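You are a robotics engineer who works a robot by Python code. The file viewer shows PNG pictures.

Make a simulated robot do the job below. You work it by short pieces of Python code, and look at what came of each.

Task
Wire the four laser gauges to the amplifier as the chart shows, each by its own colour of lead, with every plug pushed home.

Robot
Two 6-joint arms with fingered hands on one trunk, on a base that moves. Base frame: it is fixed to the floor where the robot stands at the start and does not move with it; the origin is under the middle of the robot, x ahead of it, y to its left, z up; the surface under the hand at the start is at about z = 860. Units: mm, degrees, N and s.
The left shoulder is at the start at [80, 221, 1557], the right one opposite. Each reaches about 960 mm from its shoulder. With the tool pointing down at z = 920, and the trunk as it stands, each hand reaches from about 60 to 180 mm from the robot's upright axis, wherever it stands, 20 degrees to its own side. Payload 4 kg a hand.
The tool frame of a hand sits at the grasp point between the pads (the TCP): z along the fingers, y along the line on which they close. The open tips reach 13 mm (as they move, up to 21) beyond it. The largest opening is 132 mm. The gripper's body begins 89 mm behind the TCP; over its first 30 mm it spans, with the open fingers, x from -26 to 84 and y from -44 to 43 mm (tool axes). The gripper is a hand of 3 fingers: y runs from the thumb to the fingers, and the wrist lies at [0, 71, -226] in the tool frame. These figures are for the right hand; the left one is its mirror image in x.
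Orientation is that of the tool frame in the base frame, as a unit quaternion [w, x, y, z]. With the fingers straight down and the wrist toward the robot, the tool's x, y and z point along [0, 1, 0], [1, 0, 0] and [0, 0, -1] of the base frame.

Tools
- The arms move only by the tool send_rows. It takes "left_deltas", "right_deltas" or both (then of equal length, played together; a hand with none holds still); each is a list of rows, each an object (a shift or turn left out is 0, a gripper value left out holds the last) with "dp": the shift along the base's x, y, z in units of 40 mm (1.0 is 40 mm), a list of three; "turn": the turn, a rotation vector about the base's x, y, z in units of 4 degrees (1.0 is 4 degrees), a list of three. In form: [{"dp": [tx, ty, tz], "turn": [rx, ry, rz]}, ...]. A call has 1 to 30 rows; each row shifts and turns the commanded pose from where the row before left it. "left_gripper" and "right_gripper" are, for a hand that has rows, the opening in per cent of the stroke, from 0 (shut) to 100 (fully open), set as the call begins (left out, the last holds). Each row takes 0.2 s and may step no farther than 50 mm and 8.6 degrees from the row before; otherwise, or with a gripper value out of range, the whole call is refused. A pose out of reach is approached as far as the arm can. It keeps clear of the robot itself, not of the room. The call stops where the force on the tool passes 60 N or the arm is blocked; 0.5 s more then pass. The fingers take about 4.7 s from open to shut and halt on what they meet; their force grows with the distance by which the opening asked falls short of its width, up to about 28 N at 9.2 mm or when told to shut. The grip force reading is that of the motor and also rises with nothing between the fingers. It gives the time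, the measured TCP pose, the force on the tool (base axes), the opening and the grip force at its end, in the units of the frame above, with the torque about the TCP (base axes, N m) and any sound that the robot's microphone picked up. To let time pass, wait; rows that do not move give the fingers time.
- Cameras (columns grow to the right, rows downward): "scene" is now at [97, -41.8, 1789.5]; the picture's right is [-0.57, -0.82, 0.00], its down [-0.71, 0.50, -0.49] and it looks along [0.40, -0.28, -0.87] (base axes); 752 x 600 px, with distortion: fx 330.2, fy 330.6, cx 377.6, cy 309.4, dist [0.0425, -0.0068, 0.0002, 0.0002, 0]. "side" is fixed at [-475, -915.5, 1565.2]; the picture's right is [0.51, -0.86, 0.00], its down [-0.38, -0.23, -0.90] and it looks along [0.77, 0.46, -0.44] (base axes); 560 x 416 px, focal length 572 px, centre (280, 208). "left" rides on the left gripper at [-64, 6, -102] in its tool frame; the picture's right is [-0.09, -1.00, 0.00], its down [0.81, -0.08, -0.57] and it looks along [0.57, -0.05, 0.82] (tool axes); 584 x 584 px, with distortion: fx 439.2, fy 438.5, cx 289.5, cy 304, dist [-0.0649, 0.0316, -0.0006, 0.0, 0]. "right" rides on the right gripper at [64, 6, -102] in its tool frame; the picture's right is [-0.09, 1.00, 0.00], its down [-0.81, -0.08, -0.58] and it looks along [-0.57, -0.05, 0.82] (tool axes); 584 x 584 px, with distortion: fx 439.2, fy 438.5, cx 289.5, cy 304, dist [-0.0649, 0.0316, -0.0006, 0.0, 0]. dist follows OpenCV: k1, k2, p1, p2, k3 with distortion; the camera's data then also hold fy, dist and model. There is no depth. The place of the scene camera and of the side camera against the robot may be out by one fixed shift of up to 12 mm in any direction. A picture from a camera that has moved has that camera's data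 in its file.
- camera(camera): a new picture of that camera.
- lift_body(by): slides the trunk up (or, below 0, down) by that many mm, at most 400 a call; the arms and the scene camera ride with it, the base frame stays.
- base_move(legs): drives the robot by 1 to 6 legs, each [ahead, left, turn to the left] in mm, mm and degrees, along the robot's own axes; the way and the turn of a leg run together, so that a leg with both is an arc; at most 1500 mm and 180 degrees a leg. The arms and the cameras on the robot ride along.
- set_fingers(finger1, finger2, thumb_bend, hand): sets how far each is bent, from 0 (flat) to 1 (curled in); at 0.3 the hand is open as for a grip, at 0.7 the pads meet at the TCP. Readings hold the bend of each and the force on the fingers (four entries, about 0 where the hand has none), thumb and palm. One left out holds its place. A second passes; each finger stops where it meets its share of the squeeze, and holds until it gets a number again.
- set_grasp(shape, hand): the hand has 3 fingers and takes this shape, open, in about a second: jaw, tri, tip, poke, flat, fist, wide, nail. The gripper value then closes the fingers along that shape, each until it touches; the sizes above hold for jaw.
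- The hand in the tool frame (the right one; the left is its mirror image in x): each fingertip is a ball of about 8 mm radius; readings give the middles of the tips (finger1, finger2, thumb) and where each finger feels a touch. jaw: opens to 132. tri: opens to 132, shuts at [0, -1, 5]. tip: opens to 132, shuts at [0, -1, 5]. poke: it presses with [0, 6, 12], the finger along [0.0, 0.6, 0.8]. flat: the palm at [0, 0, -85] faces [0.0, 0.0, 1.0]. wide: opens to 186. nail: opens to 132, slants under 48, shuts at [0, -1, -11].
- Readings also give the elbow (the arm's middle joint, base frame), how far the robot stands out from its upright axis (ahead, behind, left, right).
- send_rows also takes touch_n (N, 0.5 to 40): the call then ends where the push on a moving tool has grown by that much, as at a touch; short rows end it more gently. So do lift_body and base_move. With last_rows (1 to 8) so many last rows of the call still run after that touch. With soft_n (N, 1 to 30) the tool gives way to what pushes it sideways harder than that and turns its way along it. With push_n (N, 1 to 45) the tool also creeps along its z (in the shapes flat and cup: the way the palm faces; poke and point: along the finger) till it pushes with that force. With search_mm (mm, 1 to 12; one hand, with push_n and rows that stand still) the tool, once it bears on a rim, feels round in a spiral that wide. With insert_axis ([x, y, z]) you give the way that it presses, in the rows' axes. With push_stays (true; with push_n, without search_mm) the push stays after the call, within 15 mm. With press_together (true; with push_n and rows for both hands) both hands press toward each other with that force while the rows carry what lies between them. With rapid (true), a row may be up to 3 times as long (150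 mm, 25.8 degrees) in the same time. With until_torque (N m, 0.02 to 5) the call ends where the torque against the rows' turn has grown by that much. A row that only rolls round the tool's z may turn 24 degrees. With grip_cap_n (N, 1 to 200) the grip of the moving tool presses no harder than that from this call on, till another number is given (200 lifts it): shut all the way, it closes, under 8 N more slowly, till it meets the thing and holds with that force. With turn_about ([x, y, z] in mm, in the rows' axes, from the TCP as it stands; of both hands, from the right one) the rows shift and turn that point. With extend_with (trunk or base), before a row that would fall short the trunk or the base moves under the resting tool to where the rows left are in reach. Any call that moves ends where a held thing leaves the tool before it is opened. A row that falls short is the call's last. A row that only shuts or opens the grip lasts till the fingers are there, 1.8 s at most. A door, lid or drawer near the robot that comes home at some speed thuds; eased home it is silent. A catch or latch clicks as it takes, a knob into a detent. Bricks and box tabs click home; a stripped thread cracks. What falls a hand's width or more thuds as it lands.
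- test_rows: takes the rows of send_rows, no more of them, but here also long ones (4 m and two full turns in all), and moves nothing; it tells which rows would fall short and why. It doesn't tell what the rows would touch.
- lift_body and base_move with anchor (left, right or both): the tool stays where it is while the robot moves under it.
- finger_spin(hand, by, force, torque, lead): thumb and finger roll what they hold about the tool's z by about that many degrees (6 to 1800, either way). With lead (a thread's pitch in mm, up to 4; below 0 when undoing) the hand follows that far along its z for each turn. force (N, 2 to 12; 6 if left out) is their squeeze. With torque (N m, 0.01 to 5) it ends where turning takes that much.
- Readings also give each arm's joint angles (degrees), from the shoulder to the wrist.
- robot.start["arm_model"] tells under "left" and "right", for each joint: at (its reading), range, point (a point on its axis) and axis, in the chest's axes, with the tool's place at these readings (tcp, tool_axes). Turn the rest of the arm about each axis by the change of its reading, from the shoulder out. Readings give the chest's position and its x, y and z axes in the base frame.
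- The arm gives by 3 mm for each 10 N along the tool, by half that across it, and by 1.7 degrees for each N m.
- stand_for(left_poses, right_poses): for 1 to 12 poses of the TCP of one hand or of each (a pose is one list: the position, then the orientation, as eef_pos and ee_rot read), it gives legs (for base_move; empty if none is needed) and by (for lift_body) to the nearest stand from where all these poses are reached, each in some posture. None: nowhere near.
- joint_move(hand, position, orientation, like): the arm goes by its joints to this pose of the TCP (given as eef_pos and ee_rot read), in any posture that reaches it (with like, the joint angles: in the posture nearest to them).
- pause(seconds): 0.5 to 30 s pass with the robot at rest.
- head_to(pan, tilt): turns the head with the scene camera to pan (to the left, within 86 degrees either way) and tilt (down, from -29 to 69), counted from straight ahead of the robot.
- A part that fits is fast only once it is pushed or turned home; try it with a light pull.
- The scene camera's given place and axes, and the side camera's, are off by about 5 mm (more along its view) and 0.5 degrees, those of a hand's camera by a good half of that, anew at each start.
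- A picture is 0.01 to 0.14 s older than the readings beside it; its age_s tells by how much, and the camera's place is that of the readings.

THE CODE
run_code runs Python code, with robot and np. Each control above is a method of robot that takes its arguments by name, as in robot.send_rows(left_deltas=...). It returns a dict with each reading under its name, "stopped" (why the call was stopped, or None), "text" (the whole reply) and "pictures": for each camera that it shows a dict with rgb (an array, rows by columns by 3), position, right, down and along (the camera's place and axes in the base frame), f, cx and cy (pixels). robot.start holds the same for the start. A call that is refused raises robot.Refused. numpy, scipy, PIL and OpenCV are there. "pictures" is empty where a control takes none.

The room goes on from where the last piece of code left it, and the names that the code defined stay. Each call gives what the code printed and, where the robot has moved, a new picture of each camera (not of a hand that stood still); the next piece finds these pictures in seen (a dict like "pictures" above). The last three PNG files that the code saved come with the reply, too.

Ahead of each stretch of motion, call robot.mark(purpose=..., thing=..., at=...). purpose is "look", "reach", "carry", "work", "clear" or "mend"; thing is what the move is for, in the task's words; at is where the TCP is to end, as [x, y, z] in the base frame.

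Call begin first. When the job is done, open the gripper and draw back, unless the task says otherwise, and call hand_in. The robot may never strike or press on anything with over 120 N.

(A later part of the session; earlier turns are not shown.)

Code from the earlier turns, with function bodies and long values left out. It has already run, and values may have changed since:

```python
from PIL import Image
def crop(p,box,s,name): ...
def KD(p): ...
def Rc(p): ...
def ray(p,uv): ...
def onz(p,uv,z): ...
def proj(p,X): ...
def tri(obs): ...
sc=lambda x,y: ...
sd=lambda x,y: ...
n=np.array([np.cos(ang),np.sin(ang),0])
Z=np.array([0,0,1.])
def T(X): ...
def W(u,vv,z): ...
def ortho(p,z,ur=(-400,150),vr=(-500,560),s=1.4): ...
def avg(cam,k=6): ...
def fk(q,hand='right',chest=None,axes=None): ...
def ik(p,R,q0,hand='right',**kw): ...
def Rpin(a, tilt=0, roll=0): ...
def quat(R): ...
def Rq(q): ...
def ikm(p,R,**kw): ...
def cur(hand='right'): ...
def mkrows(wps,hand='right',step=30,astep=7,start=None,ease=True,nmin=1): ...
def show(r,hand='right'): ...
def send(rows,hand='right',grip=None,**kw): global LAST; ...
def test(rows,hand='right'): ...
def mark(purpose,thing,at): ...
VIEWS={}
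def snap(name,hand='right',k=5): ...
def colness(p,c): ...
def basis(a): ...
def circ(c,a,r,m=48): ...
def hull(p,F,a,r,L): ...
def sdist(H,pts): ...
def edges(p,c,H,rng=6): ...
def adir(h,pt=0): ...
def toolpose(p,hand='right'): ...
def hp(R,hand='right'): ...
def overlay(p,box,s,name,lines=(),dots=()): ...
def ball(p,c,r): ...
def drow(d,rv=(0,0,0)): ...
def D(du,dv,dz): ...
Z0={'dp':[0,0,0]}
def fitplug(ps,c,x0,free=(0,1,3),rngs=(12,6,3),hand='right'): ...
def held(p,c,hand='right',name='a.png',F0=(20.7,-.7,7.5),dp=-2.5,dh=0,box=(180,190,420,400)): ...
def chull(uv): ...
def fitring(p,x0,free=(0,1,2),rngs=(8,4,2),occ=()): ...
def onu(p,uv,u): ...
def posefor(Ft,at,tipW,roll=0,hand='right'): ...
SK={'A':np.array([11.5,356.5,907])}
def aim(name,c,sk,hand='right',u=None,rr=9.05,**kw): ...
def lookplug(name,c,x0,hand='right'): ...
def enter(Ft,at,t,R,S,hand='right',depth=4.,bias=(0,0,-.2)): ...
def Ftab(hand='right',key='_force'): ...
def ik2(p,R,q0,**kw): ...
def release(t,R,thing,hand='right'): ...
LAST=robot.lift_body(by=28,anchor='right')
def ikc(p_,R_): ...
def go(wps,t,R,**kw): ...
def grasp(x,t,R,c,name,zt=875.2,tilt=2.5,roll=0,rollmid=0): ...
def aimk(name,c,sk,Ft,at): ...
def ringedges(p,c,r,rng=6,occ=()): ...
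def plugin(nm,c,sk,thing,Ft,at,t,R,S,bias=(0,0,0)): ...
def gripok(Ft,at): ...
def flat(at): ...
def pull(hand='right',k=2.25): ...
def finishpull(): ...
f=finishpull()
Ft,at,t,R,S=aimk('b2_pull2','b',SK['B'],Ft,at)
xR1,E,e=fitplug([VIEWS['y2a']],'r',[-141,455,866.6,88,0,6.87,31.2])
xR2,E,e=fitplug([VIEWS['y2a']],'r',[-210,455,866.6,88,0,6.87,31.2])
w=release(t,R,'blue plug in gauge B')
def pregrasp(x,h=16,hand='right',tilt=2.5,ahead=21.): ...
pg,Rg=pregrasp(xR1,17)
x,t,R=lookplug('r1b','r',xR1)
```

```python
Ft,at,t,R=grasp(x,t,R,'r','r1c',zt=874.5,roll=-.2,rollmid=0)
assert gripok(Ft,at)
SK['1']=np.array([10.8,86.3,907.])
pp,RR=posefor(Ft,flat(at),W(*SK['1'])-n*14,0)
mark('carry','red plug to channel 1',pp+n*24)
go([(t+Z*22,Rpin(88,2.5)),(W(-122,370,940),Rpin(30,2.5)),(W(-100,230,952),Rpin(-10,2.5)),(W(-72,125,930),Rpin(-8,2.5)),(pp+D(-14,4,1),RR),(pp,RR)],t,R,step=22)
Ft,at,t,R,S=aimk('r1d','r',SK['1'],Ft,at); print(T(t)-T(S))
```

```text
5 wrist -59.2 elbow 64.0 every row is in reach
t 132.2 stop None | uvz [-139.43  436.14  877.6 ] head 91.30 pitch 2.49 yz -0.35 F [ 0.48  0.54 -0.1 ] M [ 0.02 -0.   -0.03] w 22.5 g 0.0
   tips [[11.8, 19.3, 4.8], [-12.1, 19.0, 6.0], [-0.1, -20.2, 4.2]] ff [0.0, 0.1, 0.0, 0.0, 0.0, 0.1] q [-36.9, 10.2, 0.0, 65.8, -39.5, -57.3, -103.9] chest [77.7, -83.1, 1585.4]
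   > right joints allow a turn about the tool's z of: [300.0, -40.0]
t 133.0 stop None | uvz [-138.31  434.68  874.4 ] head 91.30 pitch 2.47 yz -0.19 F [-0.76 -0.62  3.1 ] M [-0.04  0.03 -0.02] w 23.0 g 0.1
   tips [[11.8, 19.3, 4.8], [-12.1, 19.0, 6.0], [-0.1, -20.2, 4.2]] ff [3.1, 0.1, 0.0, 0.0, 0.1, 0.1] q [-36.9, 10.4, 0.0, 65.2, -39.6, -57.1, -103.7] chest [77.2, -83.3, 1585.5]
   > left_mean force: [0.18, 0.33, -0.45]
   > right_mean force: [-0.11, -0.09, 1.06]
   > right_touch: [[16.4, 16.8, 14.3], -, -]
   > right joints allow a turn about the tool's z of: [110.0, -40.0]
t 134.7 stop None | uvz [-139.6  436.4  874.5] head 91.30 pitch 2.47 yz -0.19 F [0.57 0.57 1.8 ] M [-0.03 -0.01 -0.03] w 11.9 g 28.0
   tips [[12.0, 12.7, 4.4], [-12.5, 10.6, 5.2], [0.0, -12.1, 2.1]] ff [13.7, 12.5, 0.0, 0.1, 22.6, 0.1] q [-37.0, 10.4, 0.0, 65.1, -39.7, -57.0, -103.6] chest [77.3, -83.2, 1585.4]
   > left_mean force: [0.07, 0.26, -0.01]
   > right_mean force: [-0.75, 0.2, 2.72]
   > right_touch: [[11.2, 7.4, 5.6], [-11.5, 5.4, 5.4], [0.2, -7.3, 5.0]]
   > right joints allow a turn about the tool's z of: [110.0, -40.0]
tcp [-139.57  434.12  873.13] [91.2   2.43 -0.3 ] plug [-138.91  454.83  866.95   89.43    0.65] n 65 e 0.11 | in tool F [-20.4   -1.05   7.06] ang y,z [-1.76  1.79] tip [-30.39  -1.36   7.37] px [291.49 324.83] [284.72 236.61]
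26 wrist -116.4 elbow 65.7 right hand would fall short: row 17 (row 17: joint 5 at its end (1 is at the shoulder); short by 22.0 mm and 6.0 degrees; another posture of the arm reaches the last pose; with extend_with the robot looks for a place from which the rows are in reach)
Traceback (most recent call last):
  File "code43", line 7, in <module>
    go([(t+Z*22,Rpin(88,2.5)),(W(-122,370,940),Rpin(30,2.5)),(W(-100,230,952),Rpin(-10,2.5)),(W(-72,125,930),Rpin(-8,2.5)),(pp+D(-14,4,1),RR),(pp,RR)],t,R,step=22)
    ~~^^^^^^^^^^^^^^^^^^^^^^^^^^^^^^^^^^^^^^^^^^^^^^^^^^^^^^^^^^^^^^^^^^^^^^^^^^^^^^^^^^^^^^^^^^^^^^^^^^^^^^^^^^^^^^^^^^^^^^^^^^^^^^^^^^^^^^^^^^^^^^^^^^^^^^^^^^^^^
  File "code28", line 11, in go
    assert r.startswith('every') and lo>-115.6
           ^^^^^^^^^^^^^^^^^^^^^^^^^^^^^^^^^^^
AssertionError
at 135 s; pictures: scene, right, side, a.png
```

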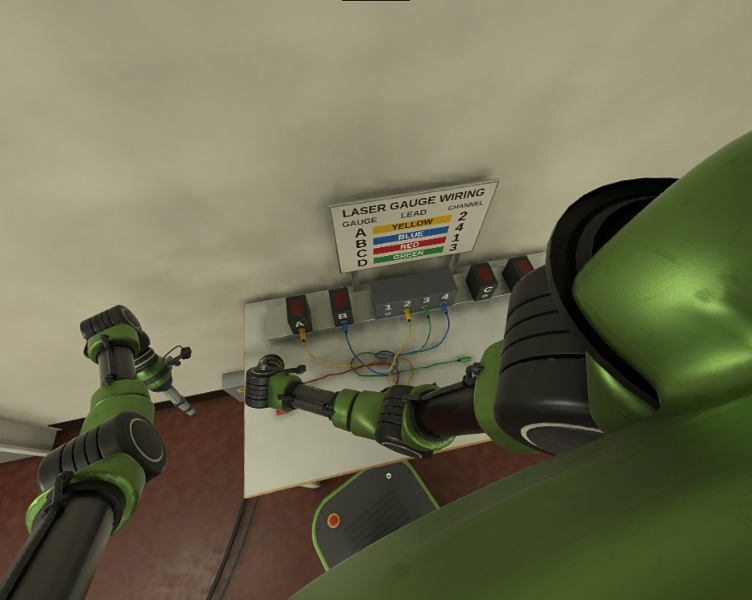

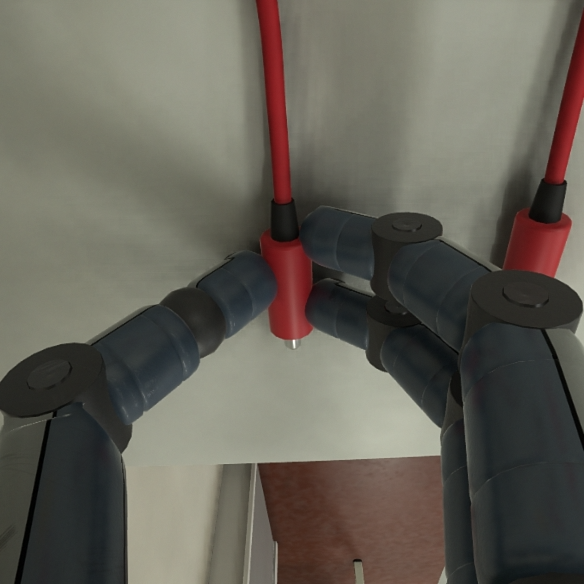

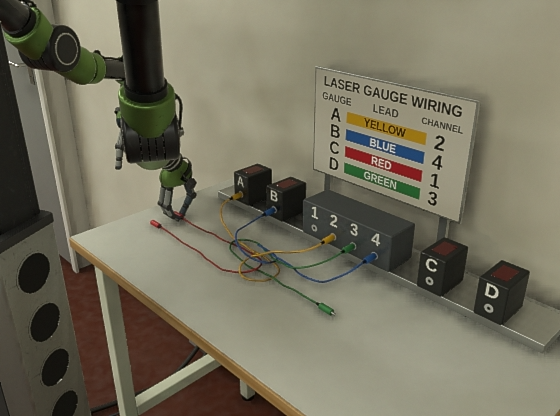

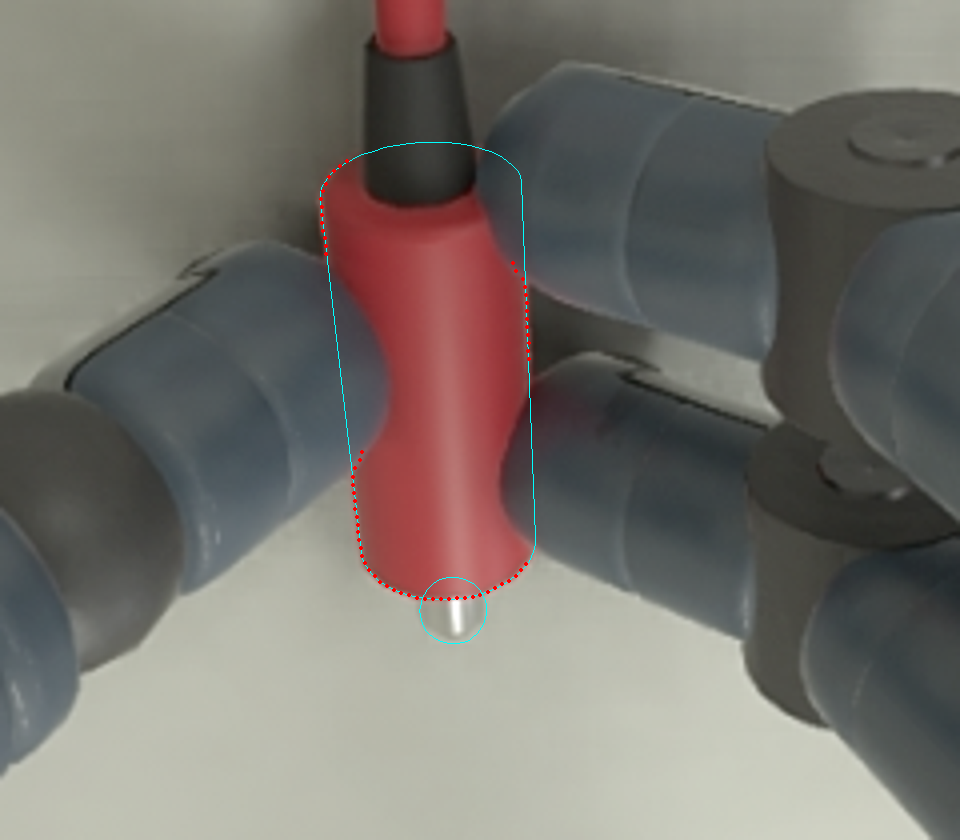

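```python
go([(t+Z*22,Rpin(88,2.5)),(W(-122,370,938),Rpin(35,2.5)),(W(-100,230,948),Rpin(6,2.5,3)),(W(-72,125,930),Rpin(2,2.5)),(pp+D(-14,4,1),RR),(pp,RR)],t,R,step=22)
Ft,at,t,R,S=aimk('r1d','r',SK['1'],Ft,at); print(T(t)-T(S))
```

```text
25 wrist -106.6 elbow 65.7 every row is in reach
t 141.0 stop None | uvz [-32.61  87.84 914.3 ] head 2.00 pitch 2.20 yz -0.09 F [ 0.04 -0.92 -0.8 ] M [ 0.    0.   -0.02] w 10.7 g 27.9
   tips [[12.0, 10.3, 4.1], [-12.2, 10.3, 4.6], [0.1, -13.2, 3.2]] ff [11.4, 11.5, 0.0, 0.1, 22.2, 0.0] q [7.6, 3.0, 0.0, 81.4, -39.3, -92.5, -74.6] chest [77.7, -84.3, 1585.5]
   > right_touch: [[11.3, 6.5, 4.9], [-10.4, 5.0, 5.4], [-0.1, -8.4, 5.0]]
   > right joints allow a turn about the tool's z of: [50.0, -90.0]
tcp [-32.45  88.16 912.63] [ 1.89  2.19 -0.11] plug [-11.1   86.56 905.76  -0.5    2.3 ] n 63 e 0.08 | in tool F [-21.01  -2.29   7.68] ang y,z [-2.39 -0.11] tip [-31.    -2.71   7.66] px [287.75 325.43] [281.76 236.17]
ring [ 12.59  87.14 905.98] 90 0.08 | socket - tip [13.7   0.67 -0.18]
[-45.05   1.03   6.65]
at 141 s; pictures: scene, right, side, a.png
```

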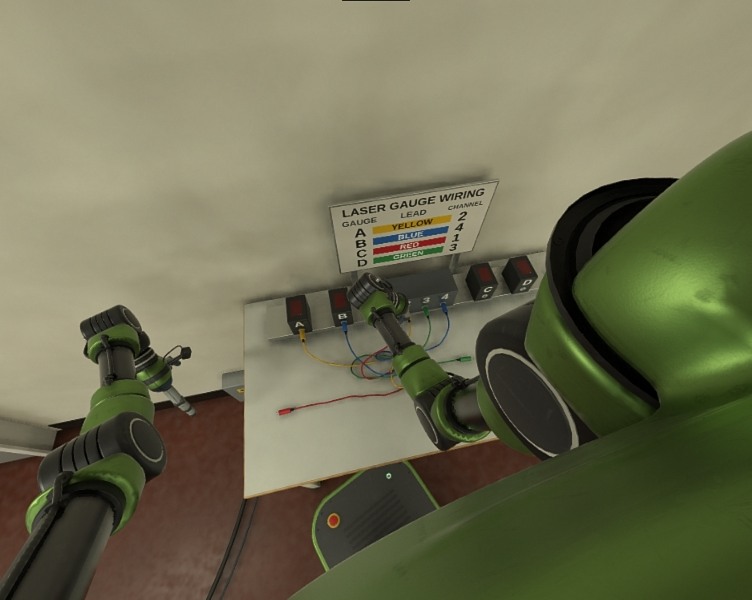

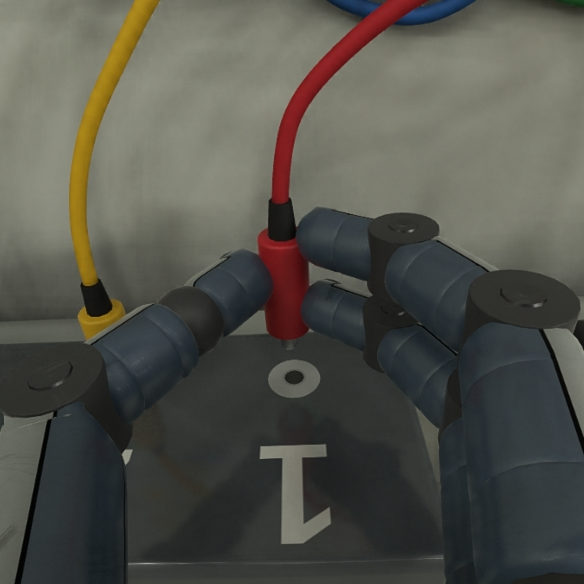

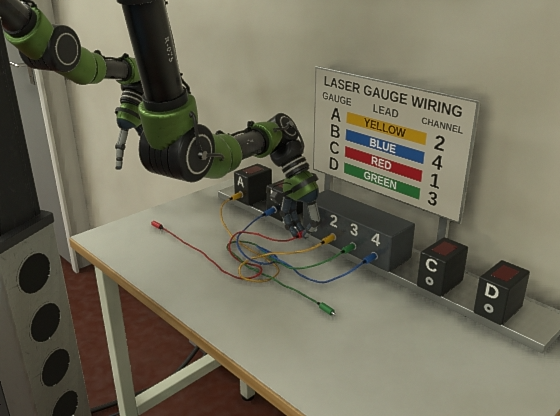

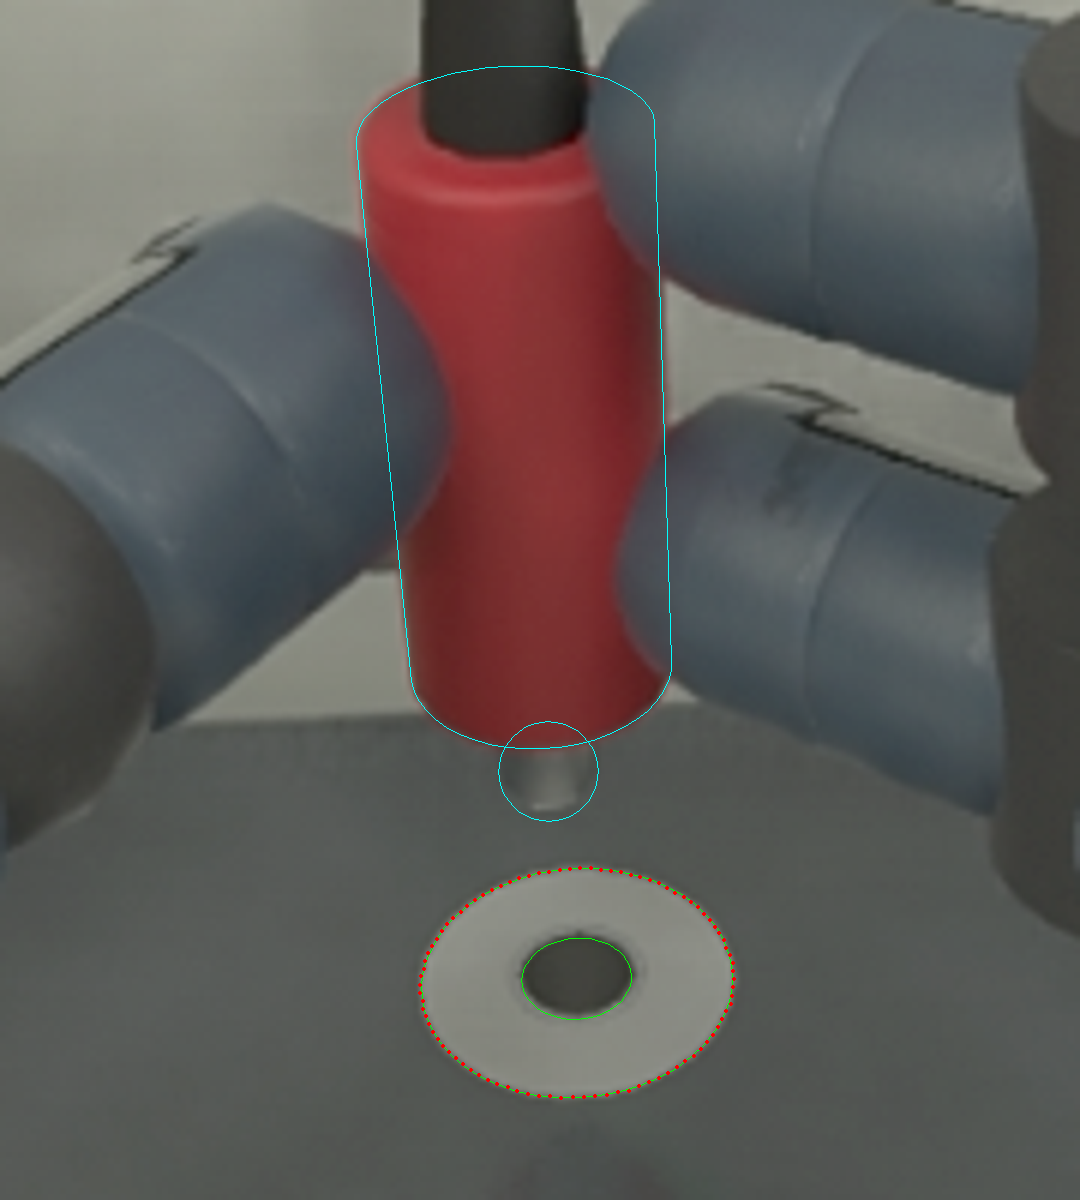

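```python
def pull(hand='right',k=2.0):
    d=(-Ftab(hand)[0]+2.8)/k
    return send([drow(-n*d/4)]*4+[Z0]*2,hand)
ok,Ft,at,t,R,S=plugin('r1','r','1','red plug into channel 1',Ft,flat(at),t,R,S,bias=(0,0,-.45)); print(ok)
if ok:
    f=finishpull(); print(f); Ft,at,t,R,S=aimk('r1_pull2','r',SK['1'],Ft,at)
Image.fromarray(ortho(avg('side'),870)).save('b.png')
```

```text
t 143.2 stop None | uvz [-16.27  88.72 913.3 ] head 2.00 pitch 2.20 yz -0.09 F [-1.34  1.5   0.4 ] M [-0.02  0.03 -0.01] w 10.7 g 28.5
   tips [[12.0, 10.3, 4.1], [-12.2, 10.3, 4.6], [0.1, -13.2, 3.2]] ff [11.3, 13.3, 0.0, 0.1, 22.8, 0.0] q [8.1, 5.4, 0.0, 78.4, -39.4, -91.8, -74.6] chest [77.3, -83.9, 1585.6]
   > right_touch: [[10.7, 5.7, 4.5], [-10.6, 4.6, 5.2], [0.1, -8.1, 5.0]]
   > right joints allow a turn about the tool's z of: [50.0, -80.0]
tcp [-17.64  88.39 912.33] [ 1.87  2.18 -0.17] plug [  3.47  86.54 905.77  -0.73   2.78] n 65 e 0.15 | in tool F [-20.78  -2.52   7.36] ang y,z [-2.6  -0.59] tip [-30.77  -2.97   7.26] px [286.98 325.51] [281.26 235.55]
ring [ 11.96  86.34 906.05] 65 0.07 | socket - tip [-1.5  -0.08 -0.21]
NOT IN?
False
at 143 s; pictures: scene, right, side, a.png, b.png
```

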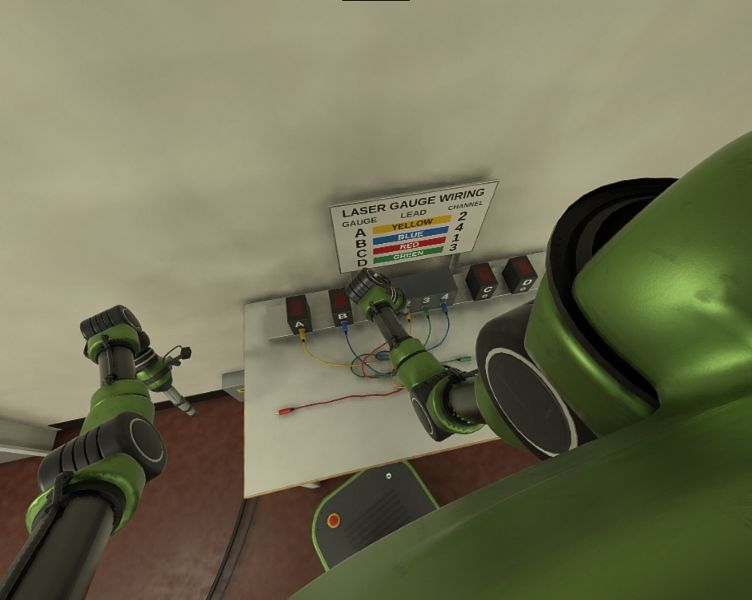

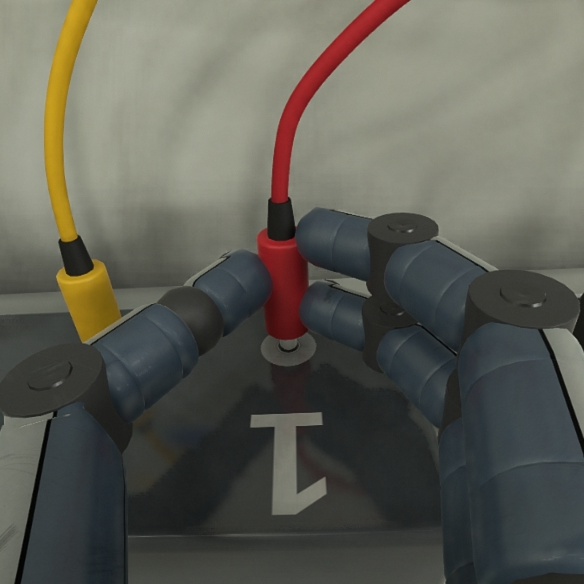

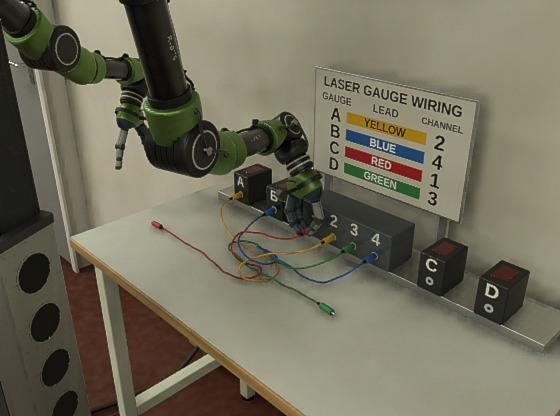

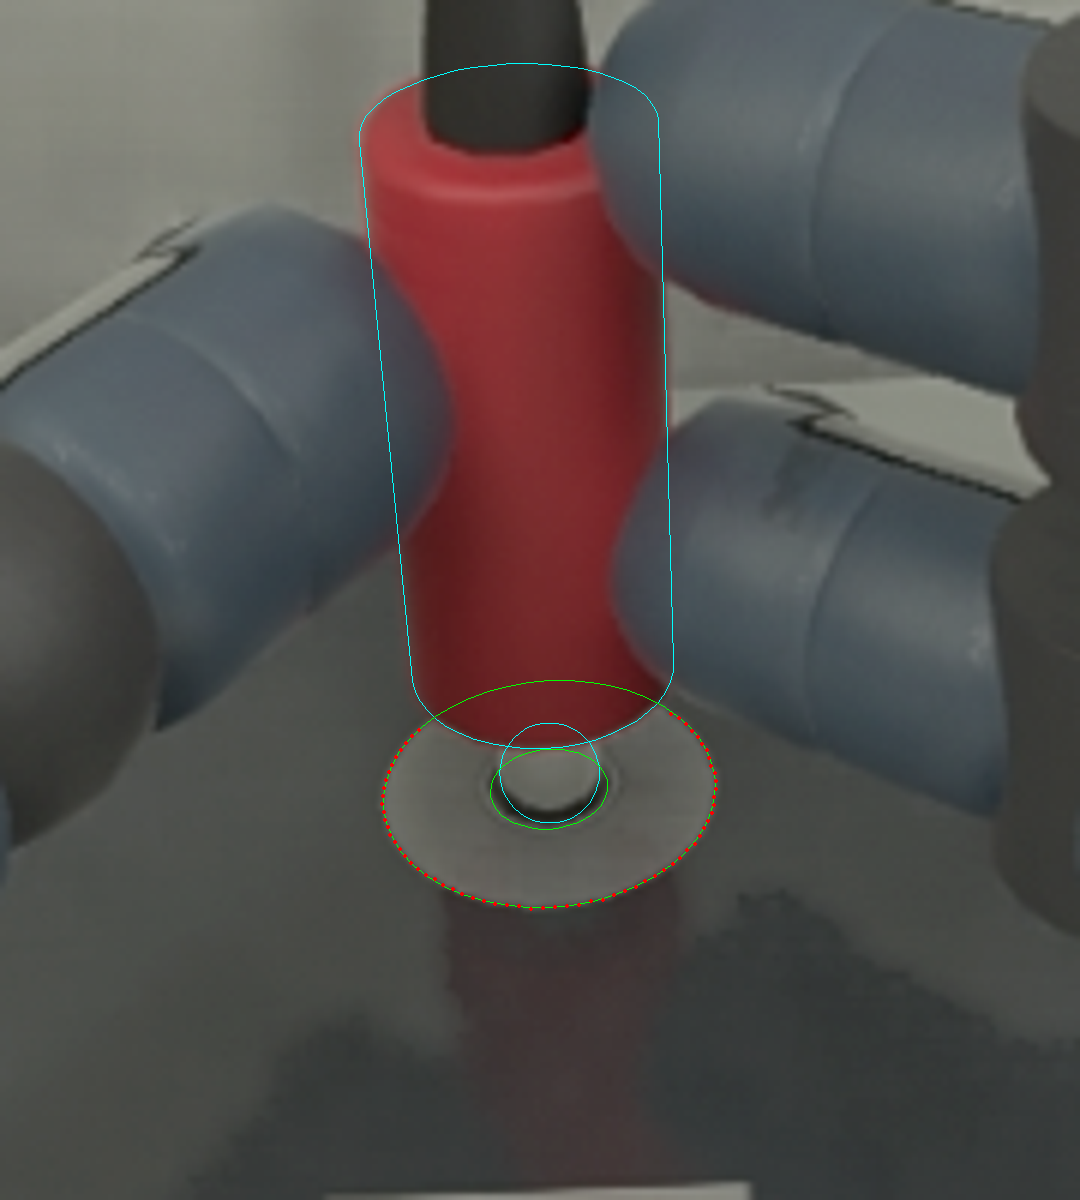

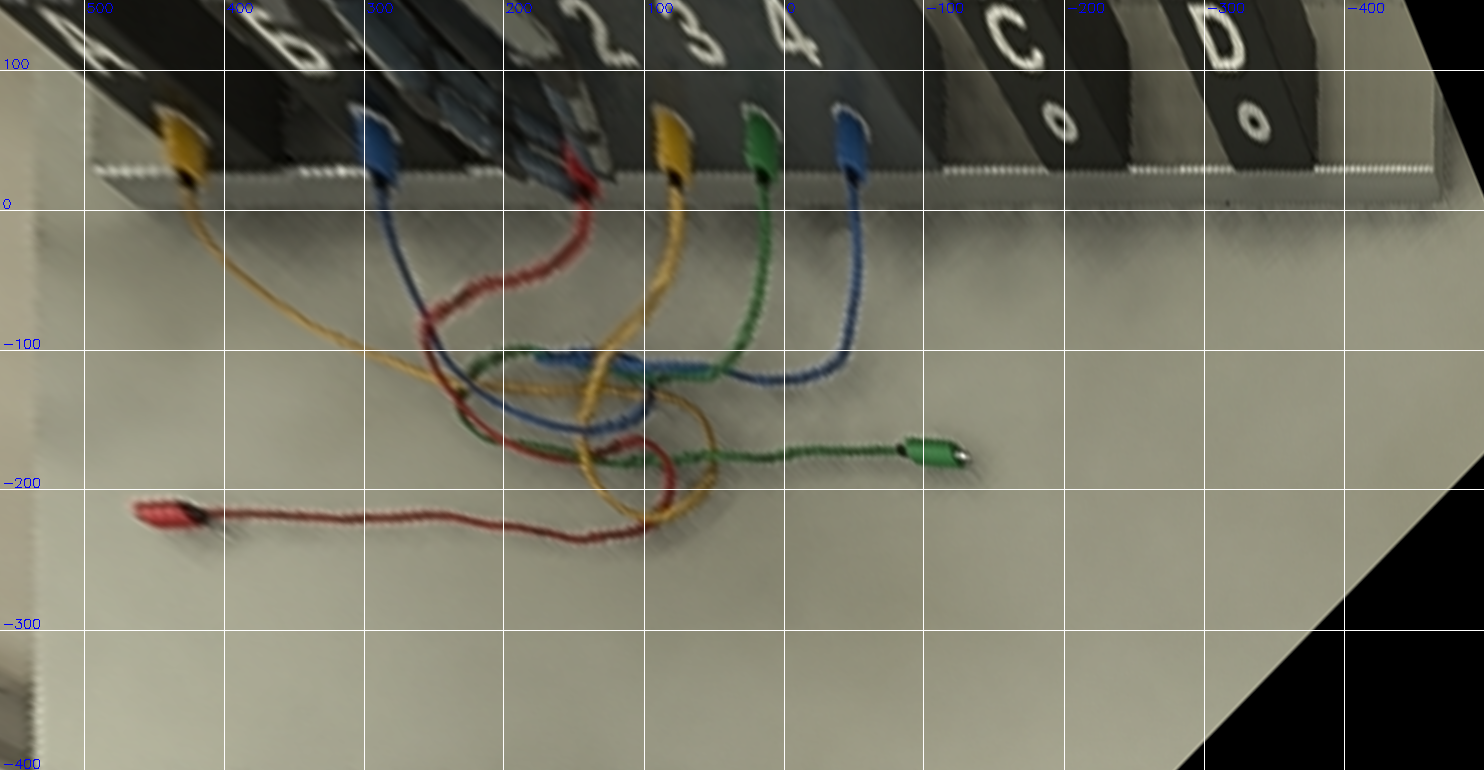

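```python
def home(nm,c,sk,thing,Ft,at,t,R,S,dv=0,dz=0):
    d=T(S)-T(t+R@(Ft+at*10)); F=Ftab()
    rem=10+d[0]+(10+F[0])/2.35; k=int(np.ceil(rem/.9))
    r=send([drow(D(rem/k,dv/2,dz/2))]*2+[drow(n*rem/k)]*(k-2),touch_n=15)
    ok='snap' in r['text']
    Ft,at,t,R,S=aimk(nm+'_home',c,SK[sk],Ft,at)
    if ok:
        mark('work','light pull: '+thing,t-n); pull(); print('pull',finishpull())
        Ft,at,t,R,S=aimk(nm+'_pull',c,SK[sk],Ft,at)
    return ok,Ft,at,t,R,S
ok,Ft,at,t,R,S=home('r1','r','1','red plug in channel 1',Ft,at,t,R,S,dz=.3); print(ok)
```

```text
t 146.5 stop None | uvz [ -9.14  88.37 913.9 ] head 1.78 pitch 1.99 yz -0.23 F [-9.48 -1.32  2.4 ] M [-0.01  0.02 -0.03] w 10.8 g 27.8
   tips [[12.0, 10.3, 4.1], [-12.2, 10.3, 4.6], [0.1, -13.2, 3.2]] ff [12.1, 12.9, 0.1, 0.0, 24.5, 0.0] q [8.4, 7.3, 0.0, 76.0, -39.4, -91.5, -74.7] chest [74.6, -83.8, 1585.7]
   > right_touch: [[11.8, 6.5, 5.7], [-10.4, 5.5, 4.7], [-0.6, -7.6, 5.5]]
   > right joints allow a turn about the tool's z of: [60.0, -80.0]
   > heard: snap
tcp [ -7.87  88.53 911.95] [ 1.8   1.85 -0.27] plug [ 12.88  86.52 905.61  -1.09   3.57] n 63 e 0.12 | in tool F [-20.47  -2.63   7.01] ang y,z [-2.89 -1.71] tip [-30.45  -3.14   6.71] px [286.51 325.45] [281.32 234.16]
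ring [ 11.94  86.4  906.59] 36 0.08 | socket - tip [-10.91   0.07   0.36]
t 147.9 stop None | uvz [ -8.44  88.87 914.4 ] head 1.89 pitch 2.09 yz -0.10 F [2.69 0.   1.  ] M [ 0.01 -0.06 -0.02] w 11.0 g 28.5
   tips [[12.0, 10.3, 4.1], [-12.2, 10.3, 4.6], [0.1, -13.2, 3.2]] ff [12.0, 12.6, 0.0, 0.0, 24.5, 0.0] q [8.4, 6.7, 0.0, 77.0, -39.3, -91.5, -74.7] chest [78.4, -83.9, 1585.3]
   > left_mean force: [0.17, -0.27, 0.21]
   > right_mean force: [2.22, -0.78, 1.3]
   > right_touch: [[10.0, 6.4, 4.9], [-10.8, 5.0, 4.9], [0.5, -8.2, 4.9]]
   > right joints allow a turn about the tool's z of: [60.0, -80.0]
pull 2.519562376814492
tcp [-10.81  87.5  913.19] [ 1.86  2.15 -0.14] plug [ 10.45  85.56 906.96  -1.15   2.79] n 62 e 0.11 | in tool F [-20.94  -2.61   7.03] ang y,z [-3.01 -0.63] tip [-30.93  -3.14   6.92] px [286.73 326.59] [281.78 236.59]
ring [  9.77  85.43 907.68] 37 0.1 | socket - tip [-10.67   0.07   0.24]
True
at 148 s; pictures: scene, right, side, a.png
```

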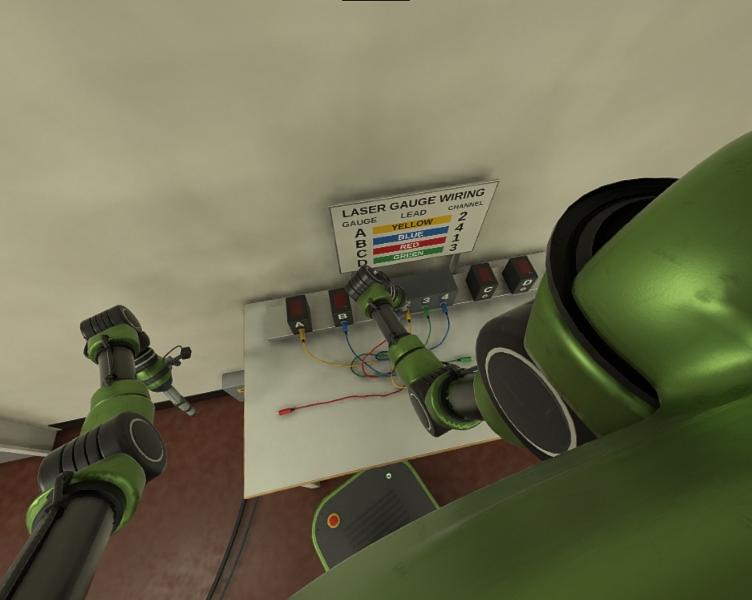

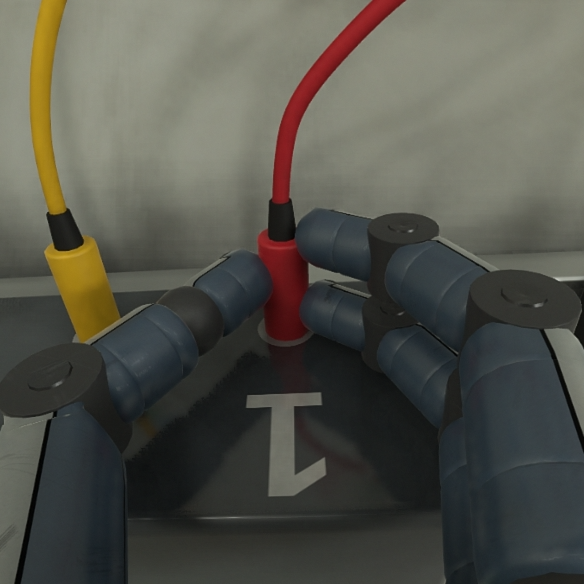

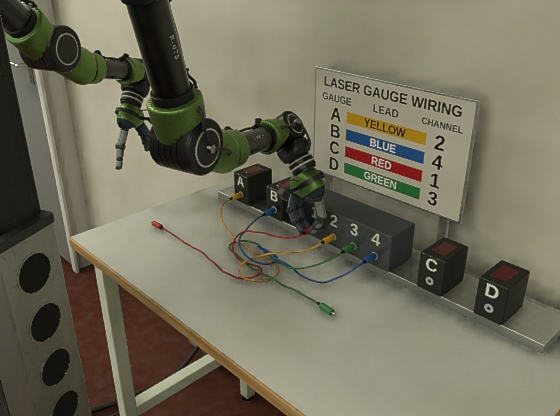

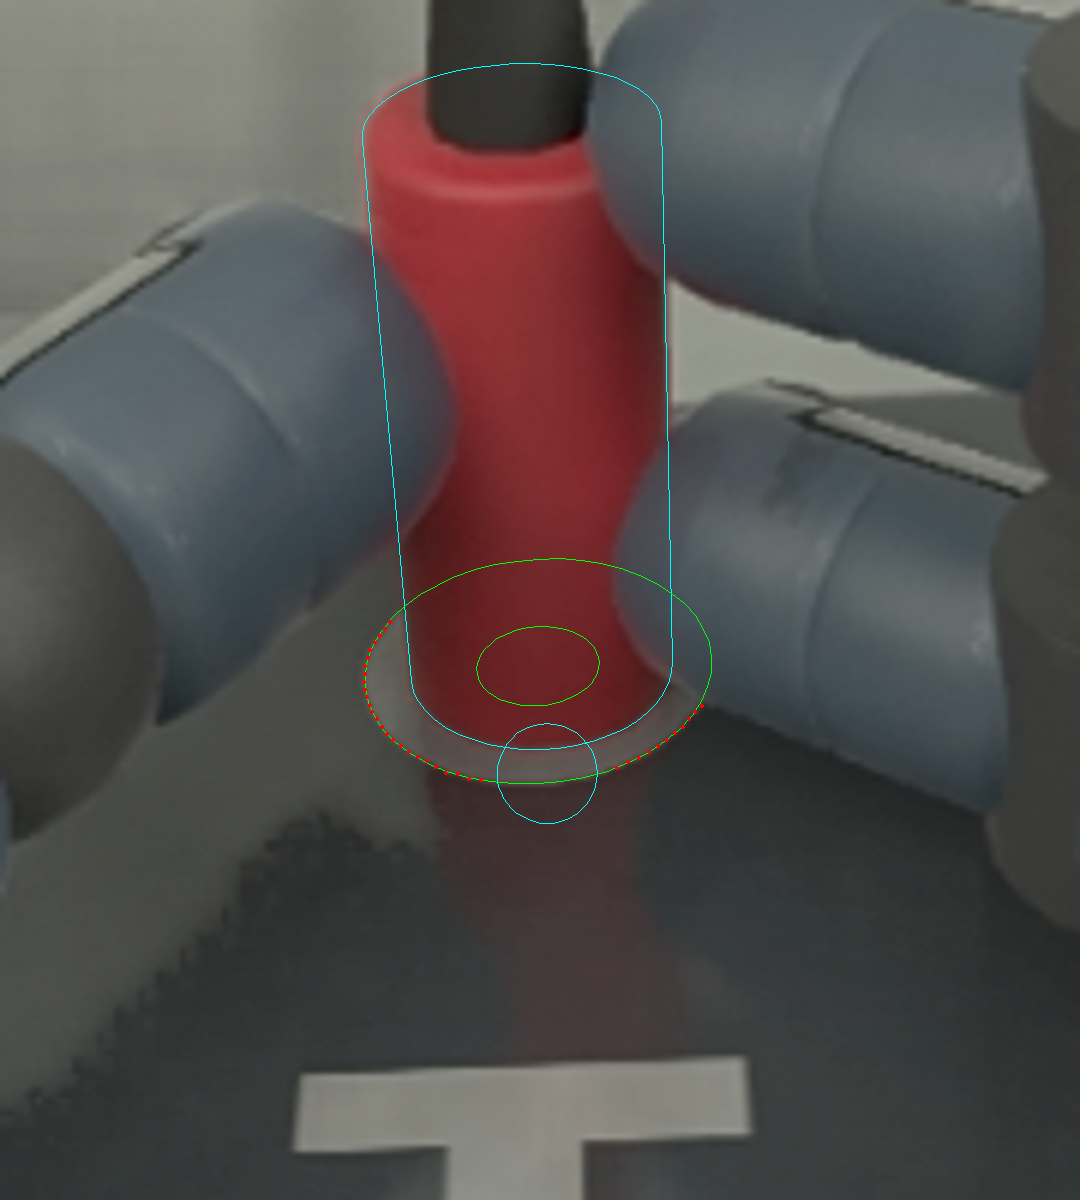

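```python
xG2=np.array([-170.5,-129.5,866.6,-96,0,6.87,31.2])
w=release(t,R,'red plug in channel 1')
pg,Rg=pregrasp(xG2,17); Rg=Rpin(xG2[3],2.5,5)
mark('reach','green lead, second plug',pg-Z*17)
go(w+[(W(-105,-35,938),Rpin(-48,2.5,6)),(pg+Z*10,Rpin(xG2[3]+3,2.5,7)),(pg,Rg)],t,R,step=20)
x,t,R=lookplug('g2b','g',xG2)
Image.fromarray(ortho(avg('scene',10),872,(-300,50),(-200,400),2.4)).save('b.png')
```

```text
t 149.5 stop None | uvz [ -9.88  87.65 913.1 ] head 1.89 pitch 1.73 yz -0.03 F [-0.17  0.26 -0.5 ] M [-0.    0.04  0.03] w 25.6 g 0.1
   tips [[12.7, 21.6, 4.9], [-12.1, 21.2, 5.2], [-0.1, -21.3, 3.5]] ff [0.0, 0.1, 0.0, 0.1, 0.1, 0.0] q [8.4, 6.7, 0.0, 76.8, -39.3, -91.6, -74.9] chest [77.6, -83.4, 1584.4]
   > right joints allow a turn about the tool's z of: [60.0, -80.0]
19 wrist -113.7 elbow 77.5 every row is in reach
t 153.8 stop None | uvz [-167.71 -107.4   889.9 ] head -96.08 pitch 2.58 yz 5.18 F [0.35 0.61 0.4 ] M [-0.01 -0.    0.01] w 25.5 g 0.0
   tips [[12.7, 21.6, 4.9], [-12.1, 21.2, 5.2], [-0.3, -22.3, 4.7]] ff [0.0, 0.1, 0.1, 0.1, 0.1, 0.0] q [49.9, -4.0, 0.0, 86.0, -14.9, -113.6, -22.3] chest [76.6, -84.7, 1584.1]
   > right joints allow a turn about the tool's z of: [10.0, -150.0]
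tcp [-166.28 -106.75  889.35] [-96.1    2.41   5.12] plug [-169.7  -128.25  866.6   -94.96] 119 0.1 free z [-169.73 -128.56  866.16  -94.96] 0.08
at 154 s; pictures: scene, right, side, a.png, b.png
```

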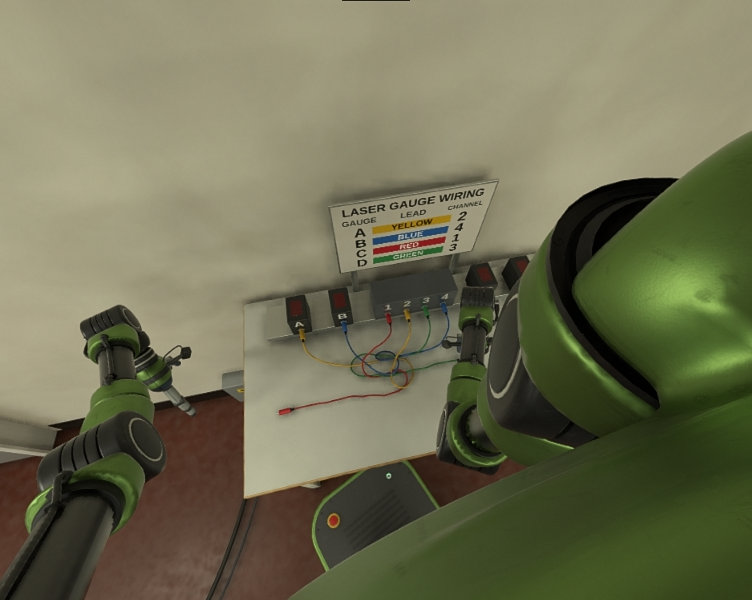

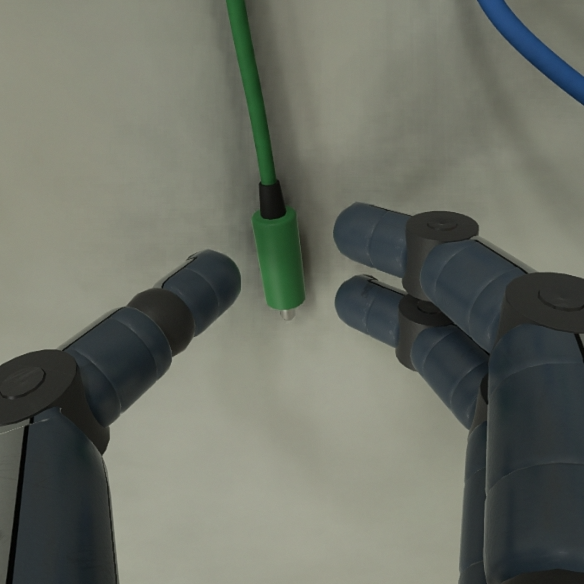

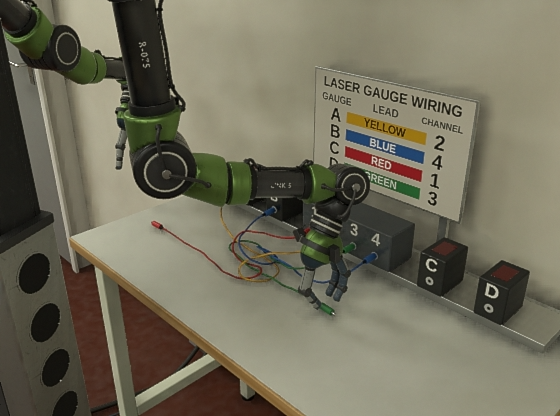

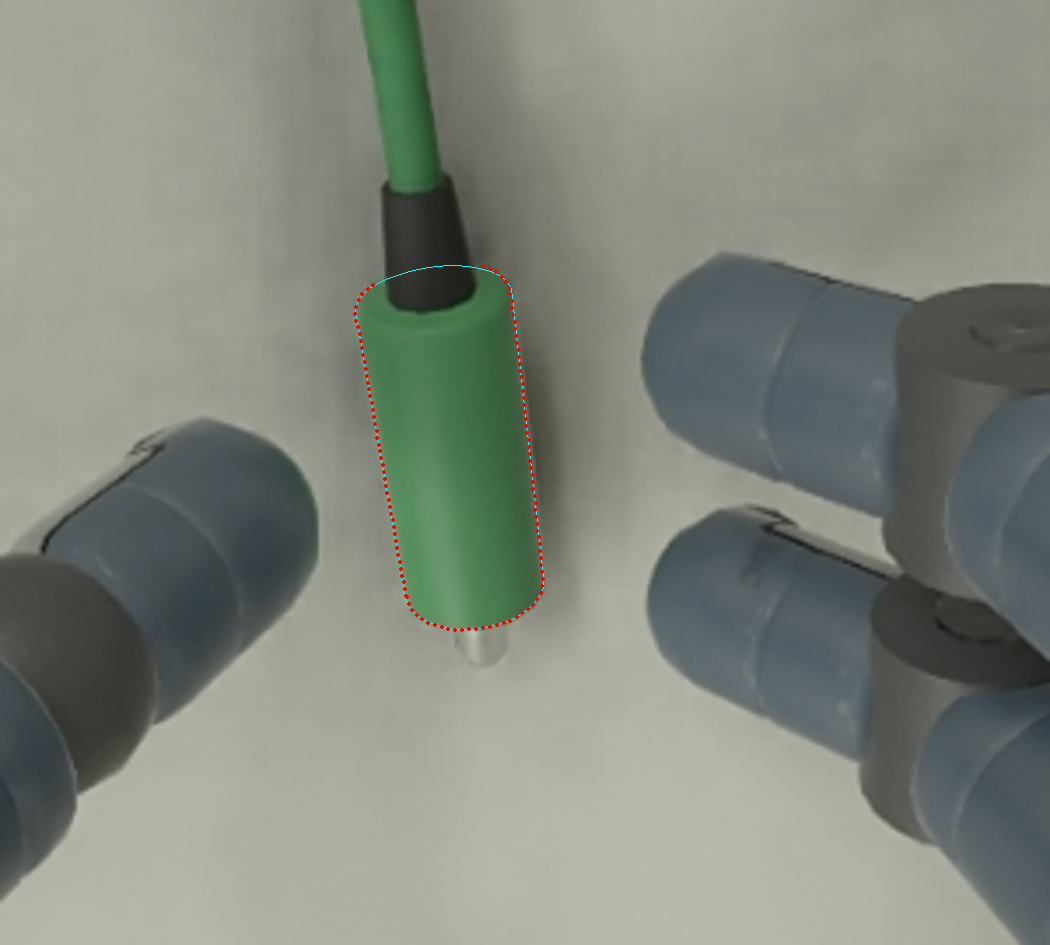

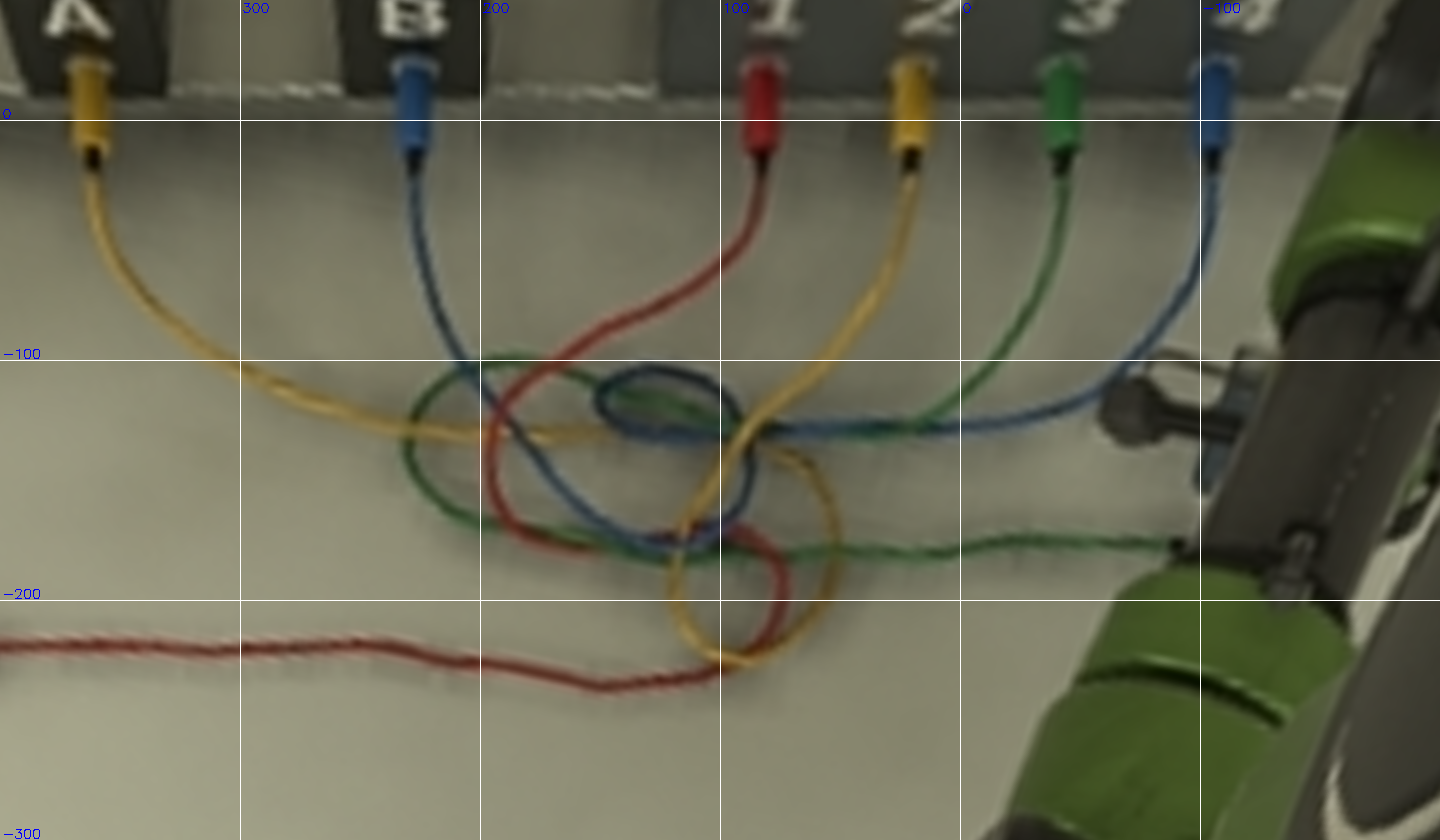

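```python
Ft,at,t,R=grasp(x,t,R,'g','g2c',zt=874.5,roll=.3,rollmid=3)
assert gripok(Ft,at)
SK['D']=np.array([9.5,-364,907.])
pp,RR=posefor(Ft,flat(at),W(*SK['D'])-n*14,0); print(ik2(pp+n*28,RR,[60,30,0,45,-40,-55,-105],chest=LAST['chest position'],axes=LAST['chest axes']))
mark('carry','green plug to gauge D',pp+n*24)
go([(t+D(0,-3,14),Rpin(-93,2.5,5)),(W(-150,-180,905),Rpin(-72,2.5,3)),(W(-105,-315,912),Rpin(-40,2.5,0))],t,R,step=18)
p=snap('g2m'); Ft,at=held(p,'g',F0=(-Ft[0],Ft[1],Ft[2]),dh=-2.,name=None); t,R=toolpose(p)
crop(avg('side'),(140,170,460,370),4,'a.png')
Image.fromarray(ortho(avg('scene',10),872,(-300,50),(-200,460),2.2)).save('b.png')
```

```text
5 wrist -114.4 elbow 77.7 every row is in reach
t 155.3 stop None | uvz [-168.17 -106.48  875.2 ] head -94.85 pitch 2.26 yz 0.23 F [ 0.59  0.88 -0.6 ] M [ 0.02 -0.    0.  ] w 22.5 g 0.1
   tips [[12.0, 18.4, 5.8], [-11.5, 18.8, 5.7], [-0.1, -20.1, 3.5]] ff [0.0, 0.0, 0.0, 0.0, 0.0, 0.1] q [48.8, -0.3, 0.0, 78.5, -16.4, -114.5, -22.1] chest [76.5, -84.6, 1584.1]
   > right joints allow a turn about the tool's z of: [0.0, -150.0]
t 156.1 stop None | uvz [-166.56 -106.67  875.8 ] head -94.85 pitch 2.26 yz 0.23 F [-0.05 -1.36  3.1 ] M [ 0.01 -0.04 -0.03] w 22.4 g 0.1
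   tips [[11.6, 18.8, 4.8], [-11.5, 18.8, 5.7], [-0.1, -20.1, 3.5]] ff [3.1, 0.0, 0.0, 0.1, 0.1, 0.1] q [48.8, -0.2, 0.0, 78.3, -16.3, -114.3, -22.0] chest [76.3, -84.4, 1584.2]
   > left_mean force: [-0.16, 0.39, 0.01]
   > right_mean force: [0.38, -0.31, 1.87]
   > right_touch: [[16.1, 18.1, 14.5], -, -]
   > right joints allow a turn about the tool's z of: [0.0, -150.0]
t 158.2 stop None | uvz [-167.98 -107.57  874.9 ] head -94.85 pitch 2.10 yz 0.21 F [0.57 0.57 1.8 ] M [ 0.08 -0.03  0.03] w 9.9 g 28.4
   tips [[12.2, 11.9, 5.1], [-11.8, 10.7, 5.0], [0.1, -11.9, 2.4]] ff [12.9, 12.1, 0.0, 0.0, 24.4, 0.0] q [48.8, -0.3, 0.0, 78.2, -16.3, -114.3, -22.0] chest [76.5, -84.4, 1584.1]
   > left_mean force: [-0.09, 0.03, 0.04]
   > right_mean force: [0.63, -0.09, 2.75]
   > right_touch: [[10.0, 8.3, 7.0], [-11.1, 6.4, 7.3], [0.2, -6.0, 3.4]]
   > right joints allow a turn about the tool's z of: [0.0, -150.0]
tcp [-168.35 -106.88  873.62] [-94.86   2.28   0.1 ] plug [-172.87 -128.78  867.23 -100.21    0.17] n 63 e 0.10 | in tool F [-21.93  -2.65   7.26] ang y,z [-5.35  2.1 ] tip [-31.88  -3.59   7.63] px [286.89 328.59] [286.59 241.87]
(array([  63.54,   29.05,    0.  ,   44.  ,  -35.95,  -46.7 , -116.1 ]), np.float64(1.3965300520788635e-13))
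15 wrist -113.9 elbow 63.0 every row is in reach
t 161.7 stop None | uvz [-103.44 -316.06  910.9 ] head -40.19 pitch 2.35 yz 0.20 F [ 0.78 -0.2  -0.3 ] M [ 0.03 -0.02 -0.01] w 9.9 g 19.6
   tips [[12.2, 11.9, 5.1], [-11.8, 10.7, 5.0], [-0.1, -12.6, 2.8]] ff [8.2, 8.0, 0.0, 0.1, 17.3, 0.0] q [63.9, 16.6, 0.0, 63.3, -40.4, -79.7, -82.5] chest [77.4, -85.0, 1584.7]
   > right_touch: [[9.3, 7.0, 6.2], [-11.1, 5.7, 6.4], [-0.9, -6.8, 5.2]]
   > right joints allow a turn about the tool's z of: [270.0, -70.0]
tcp [-104.33 -317.49  910.34] [-39.99   2.47   0.12] plug [ -88.5  -334.83  902.9   -45.74    2.62] n 64 e 0.12 | in tool F [-22.94  -3.12   8.43] ang y,z [-5.74 -0.17] tip [-32.89  -4.12   8.4 ] px [285.75 328.89] [286.05 241.22]
at 162 s; pictures: scene, right, side, a.png, b.png
```

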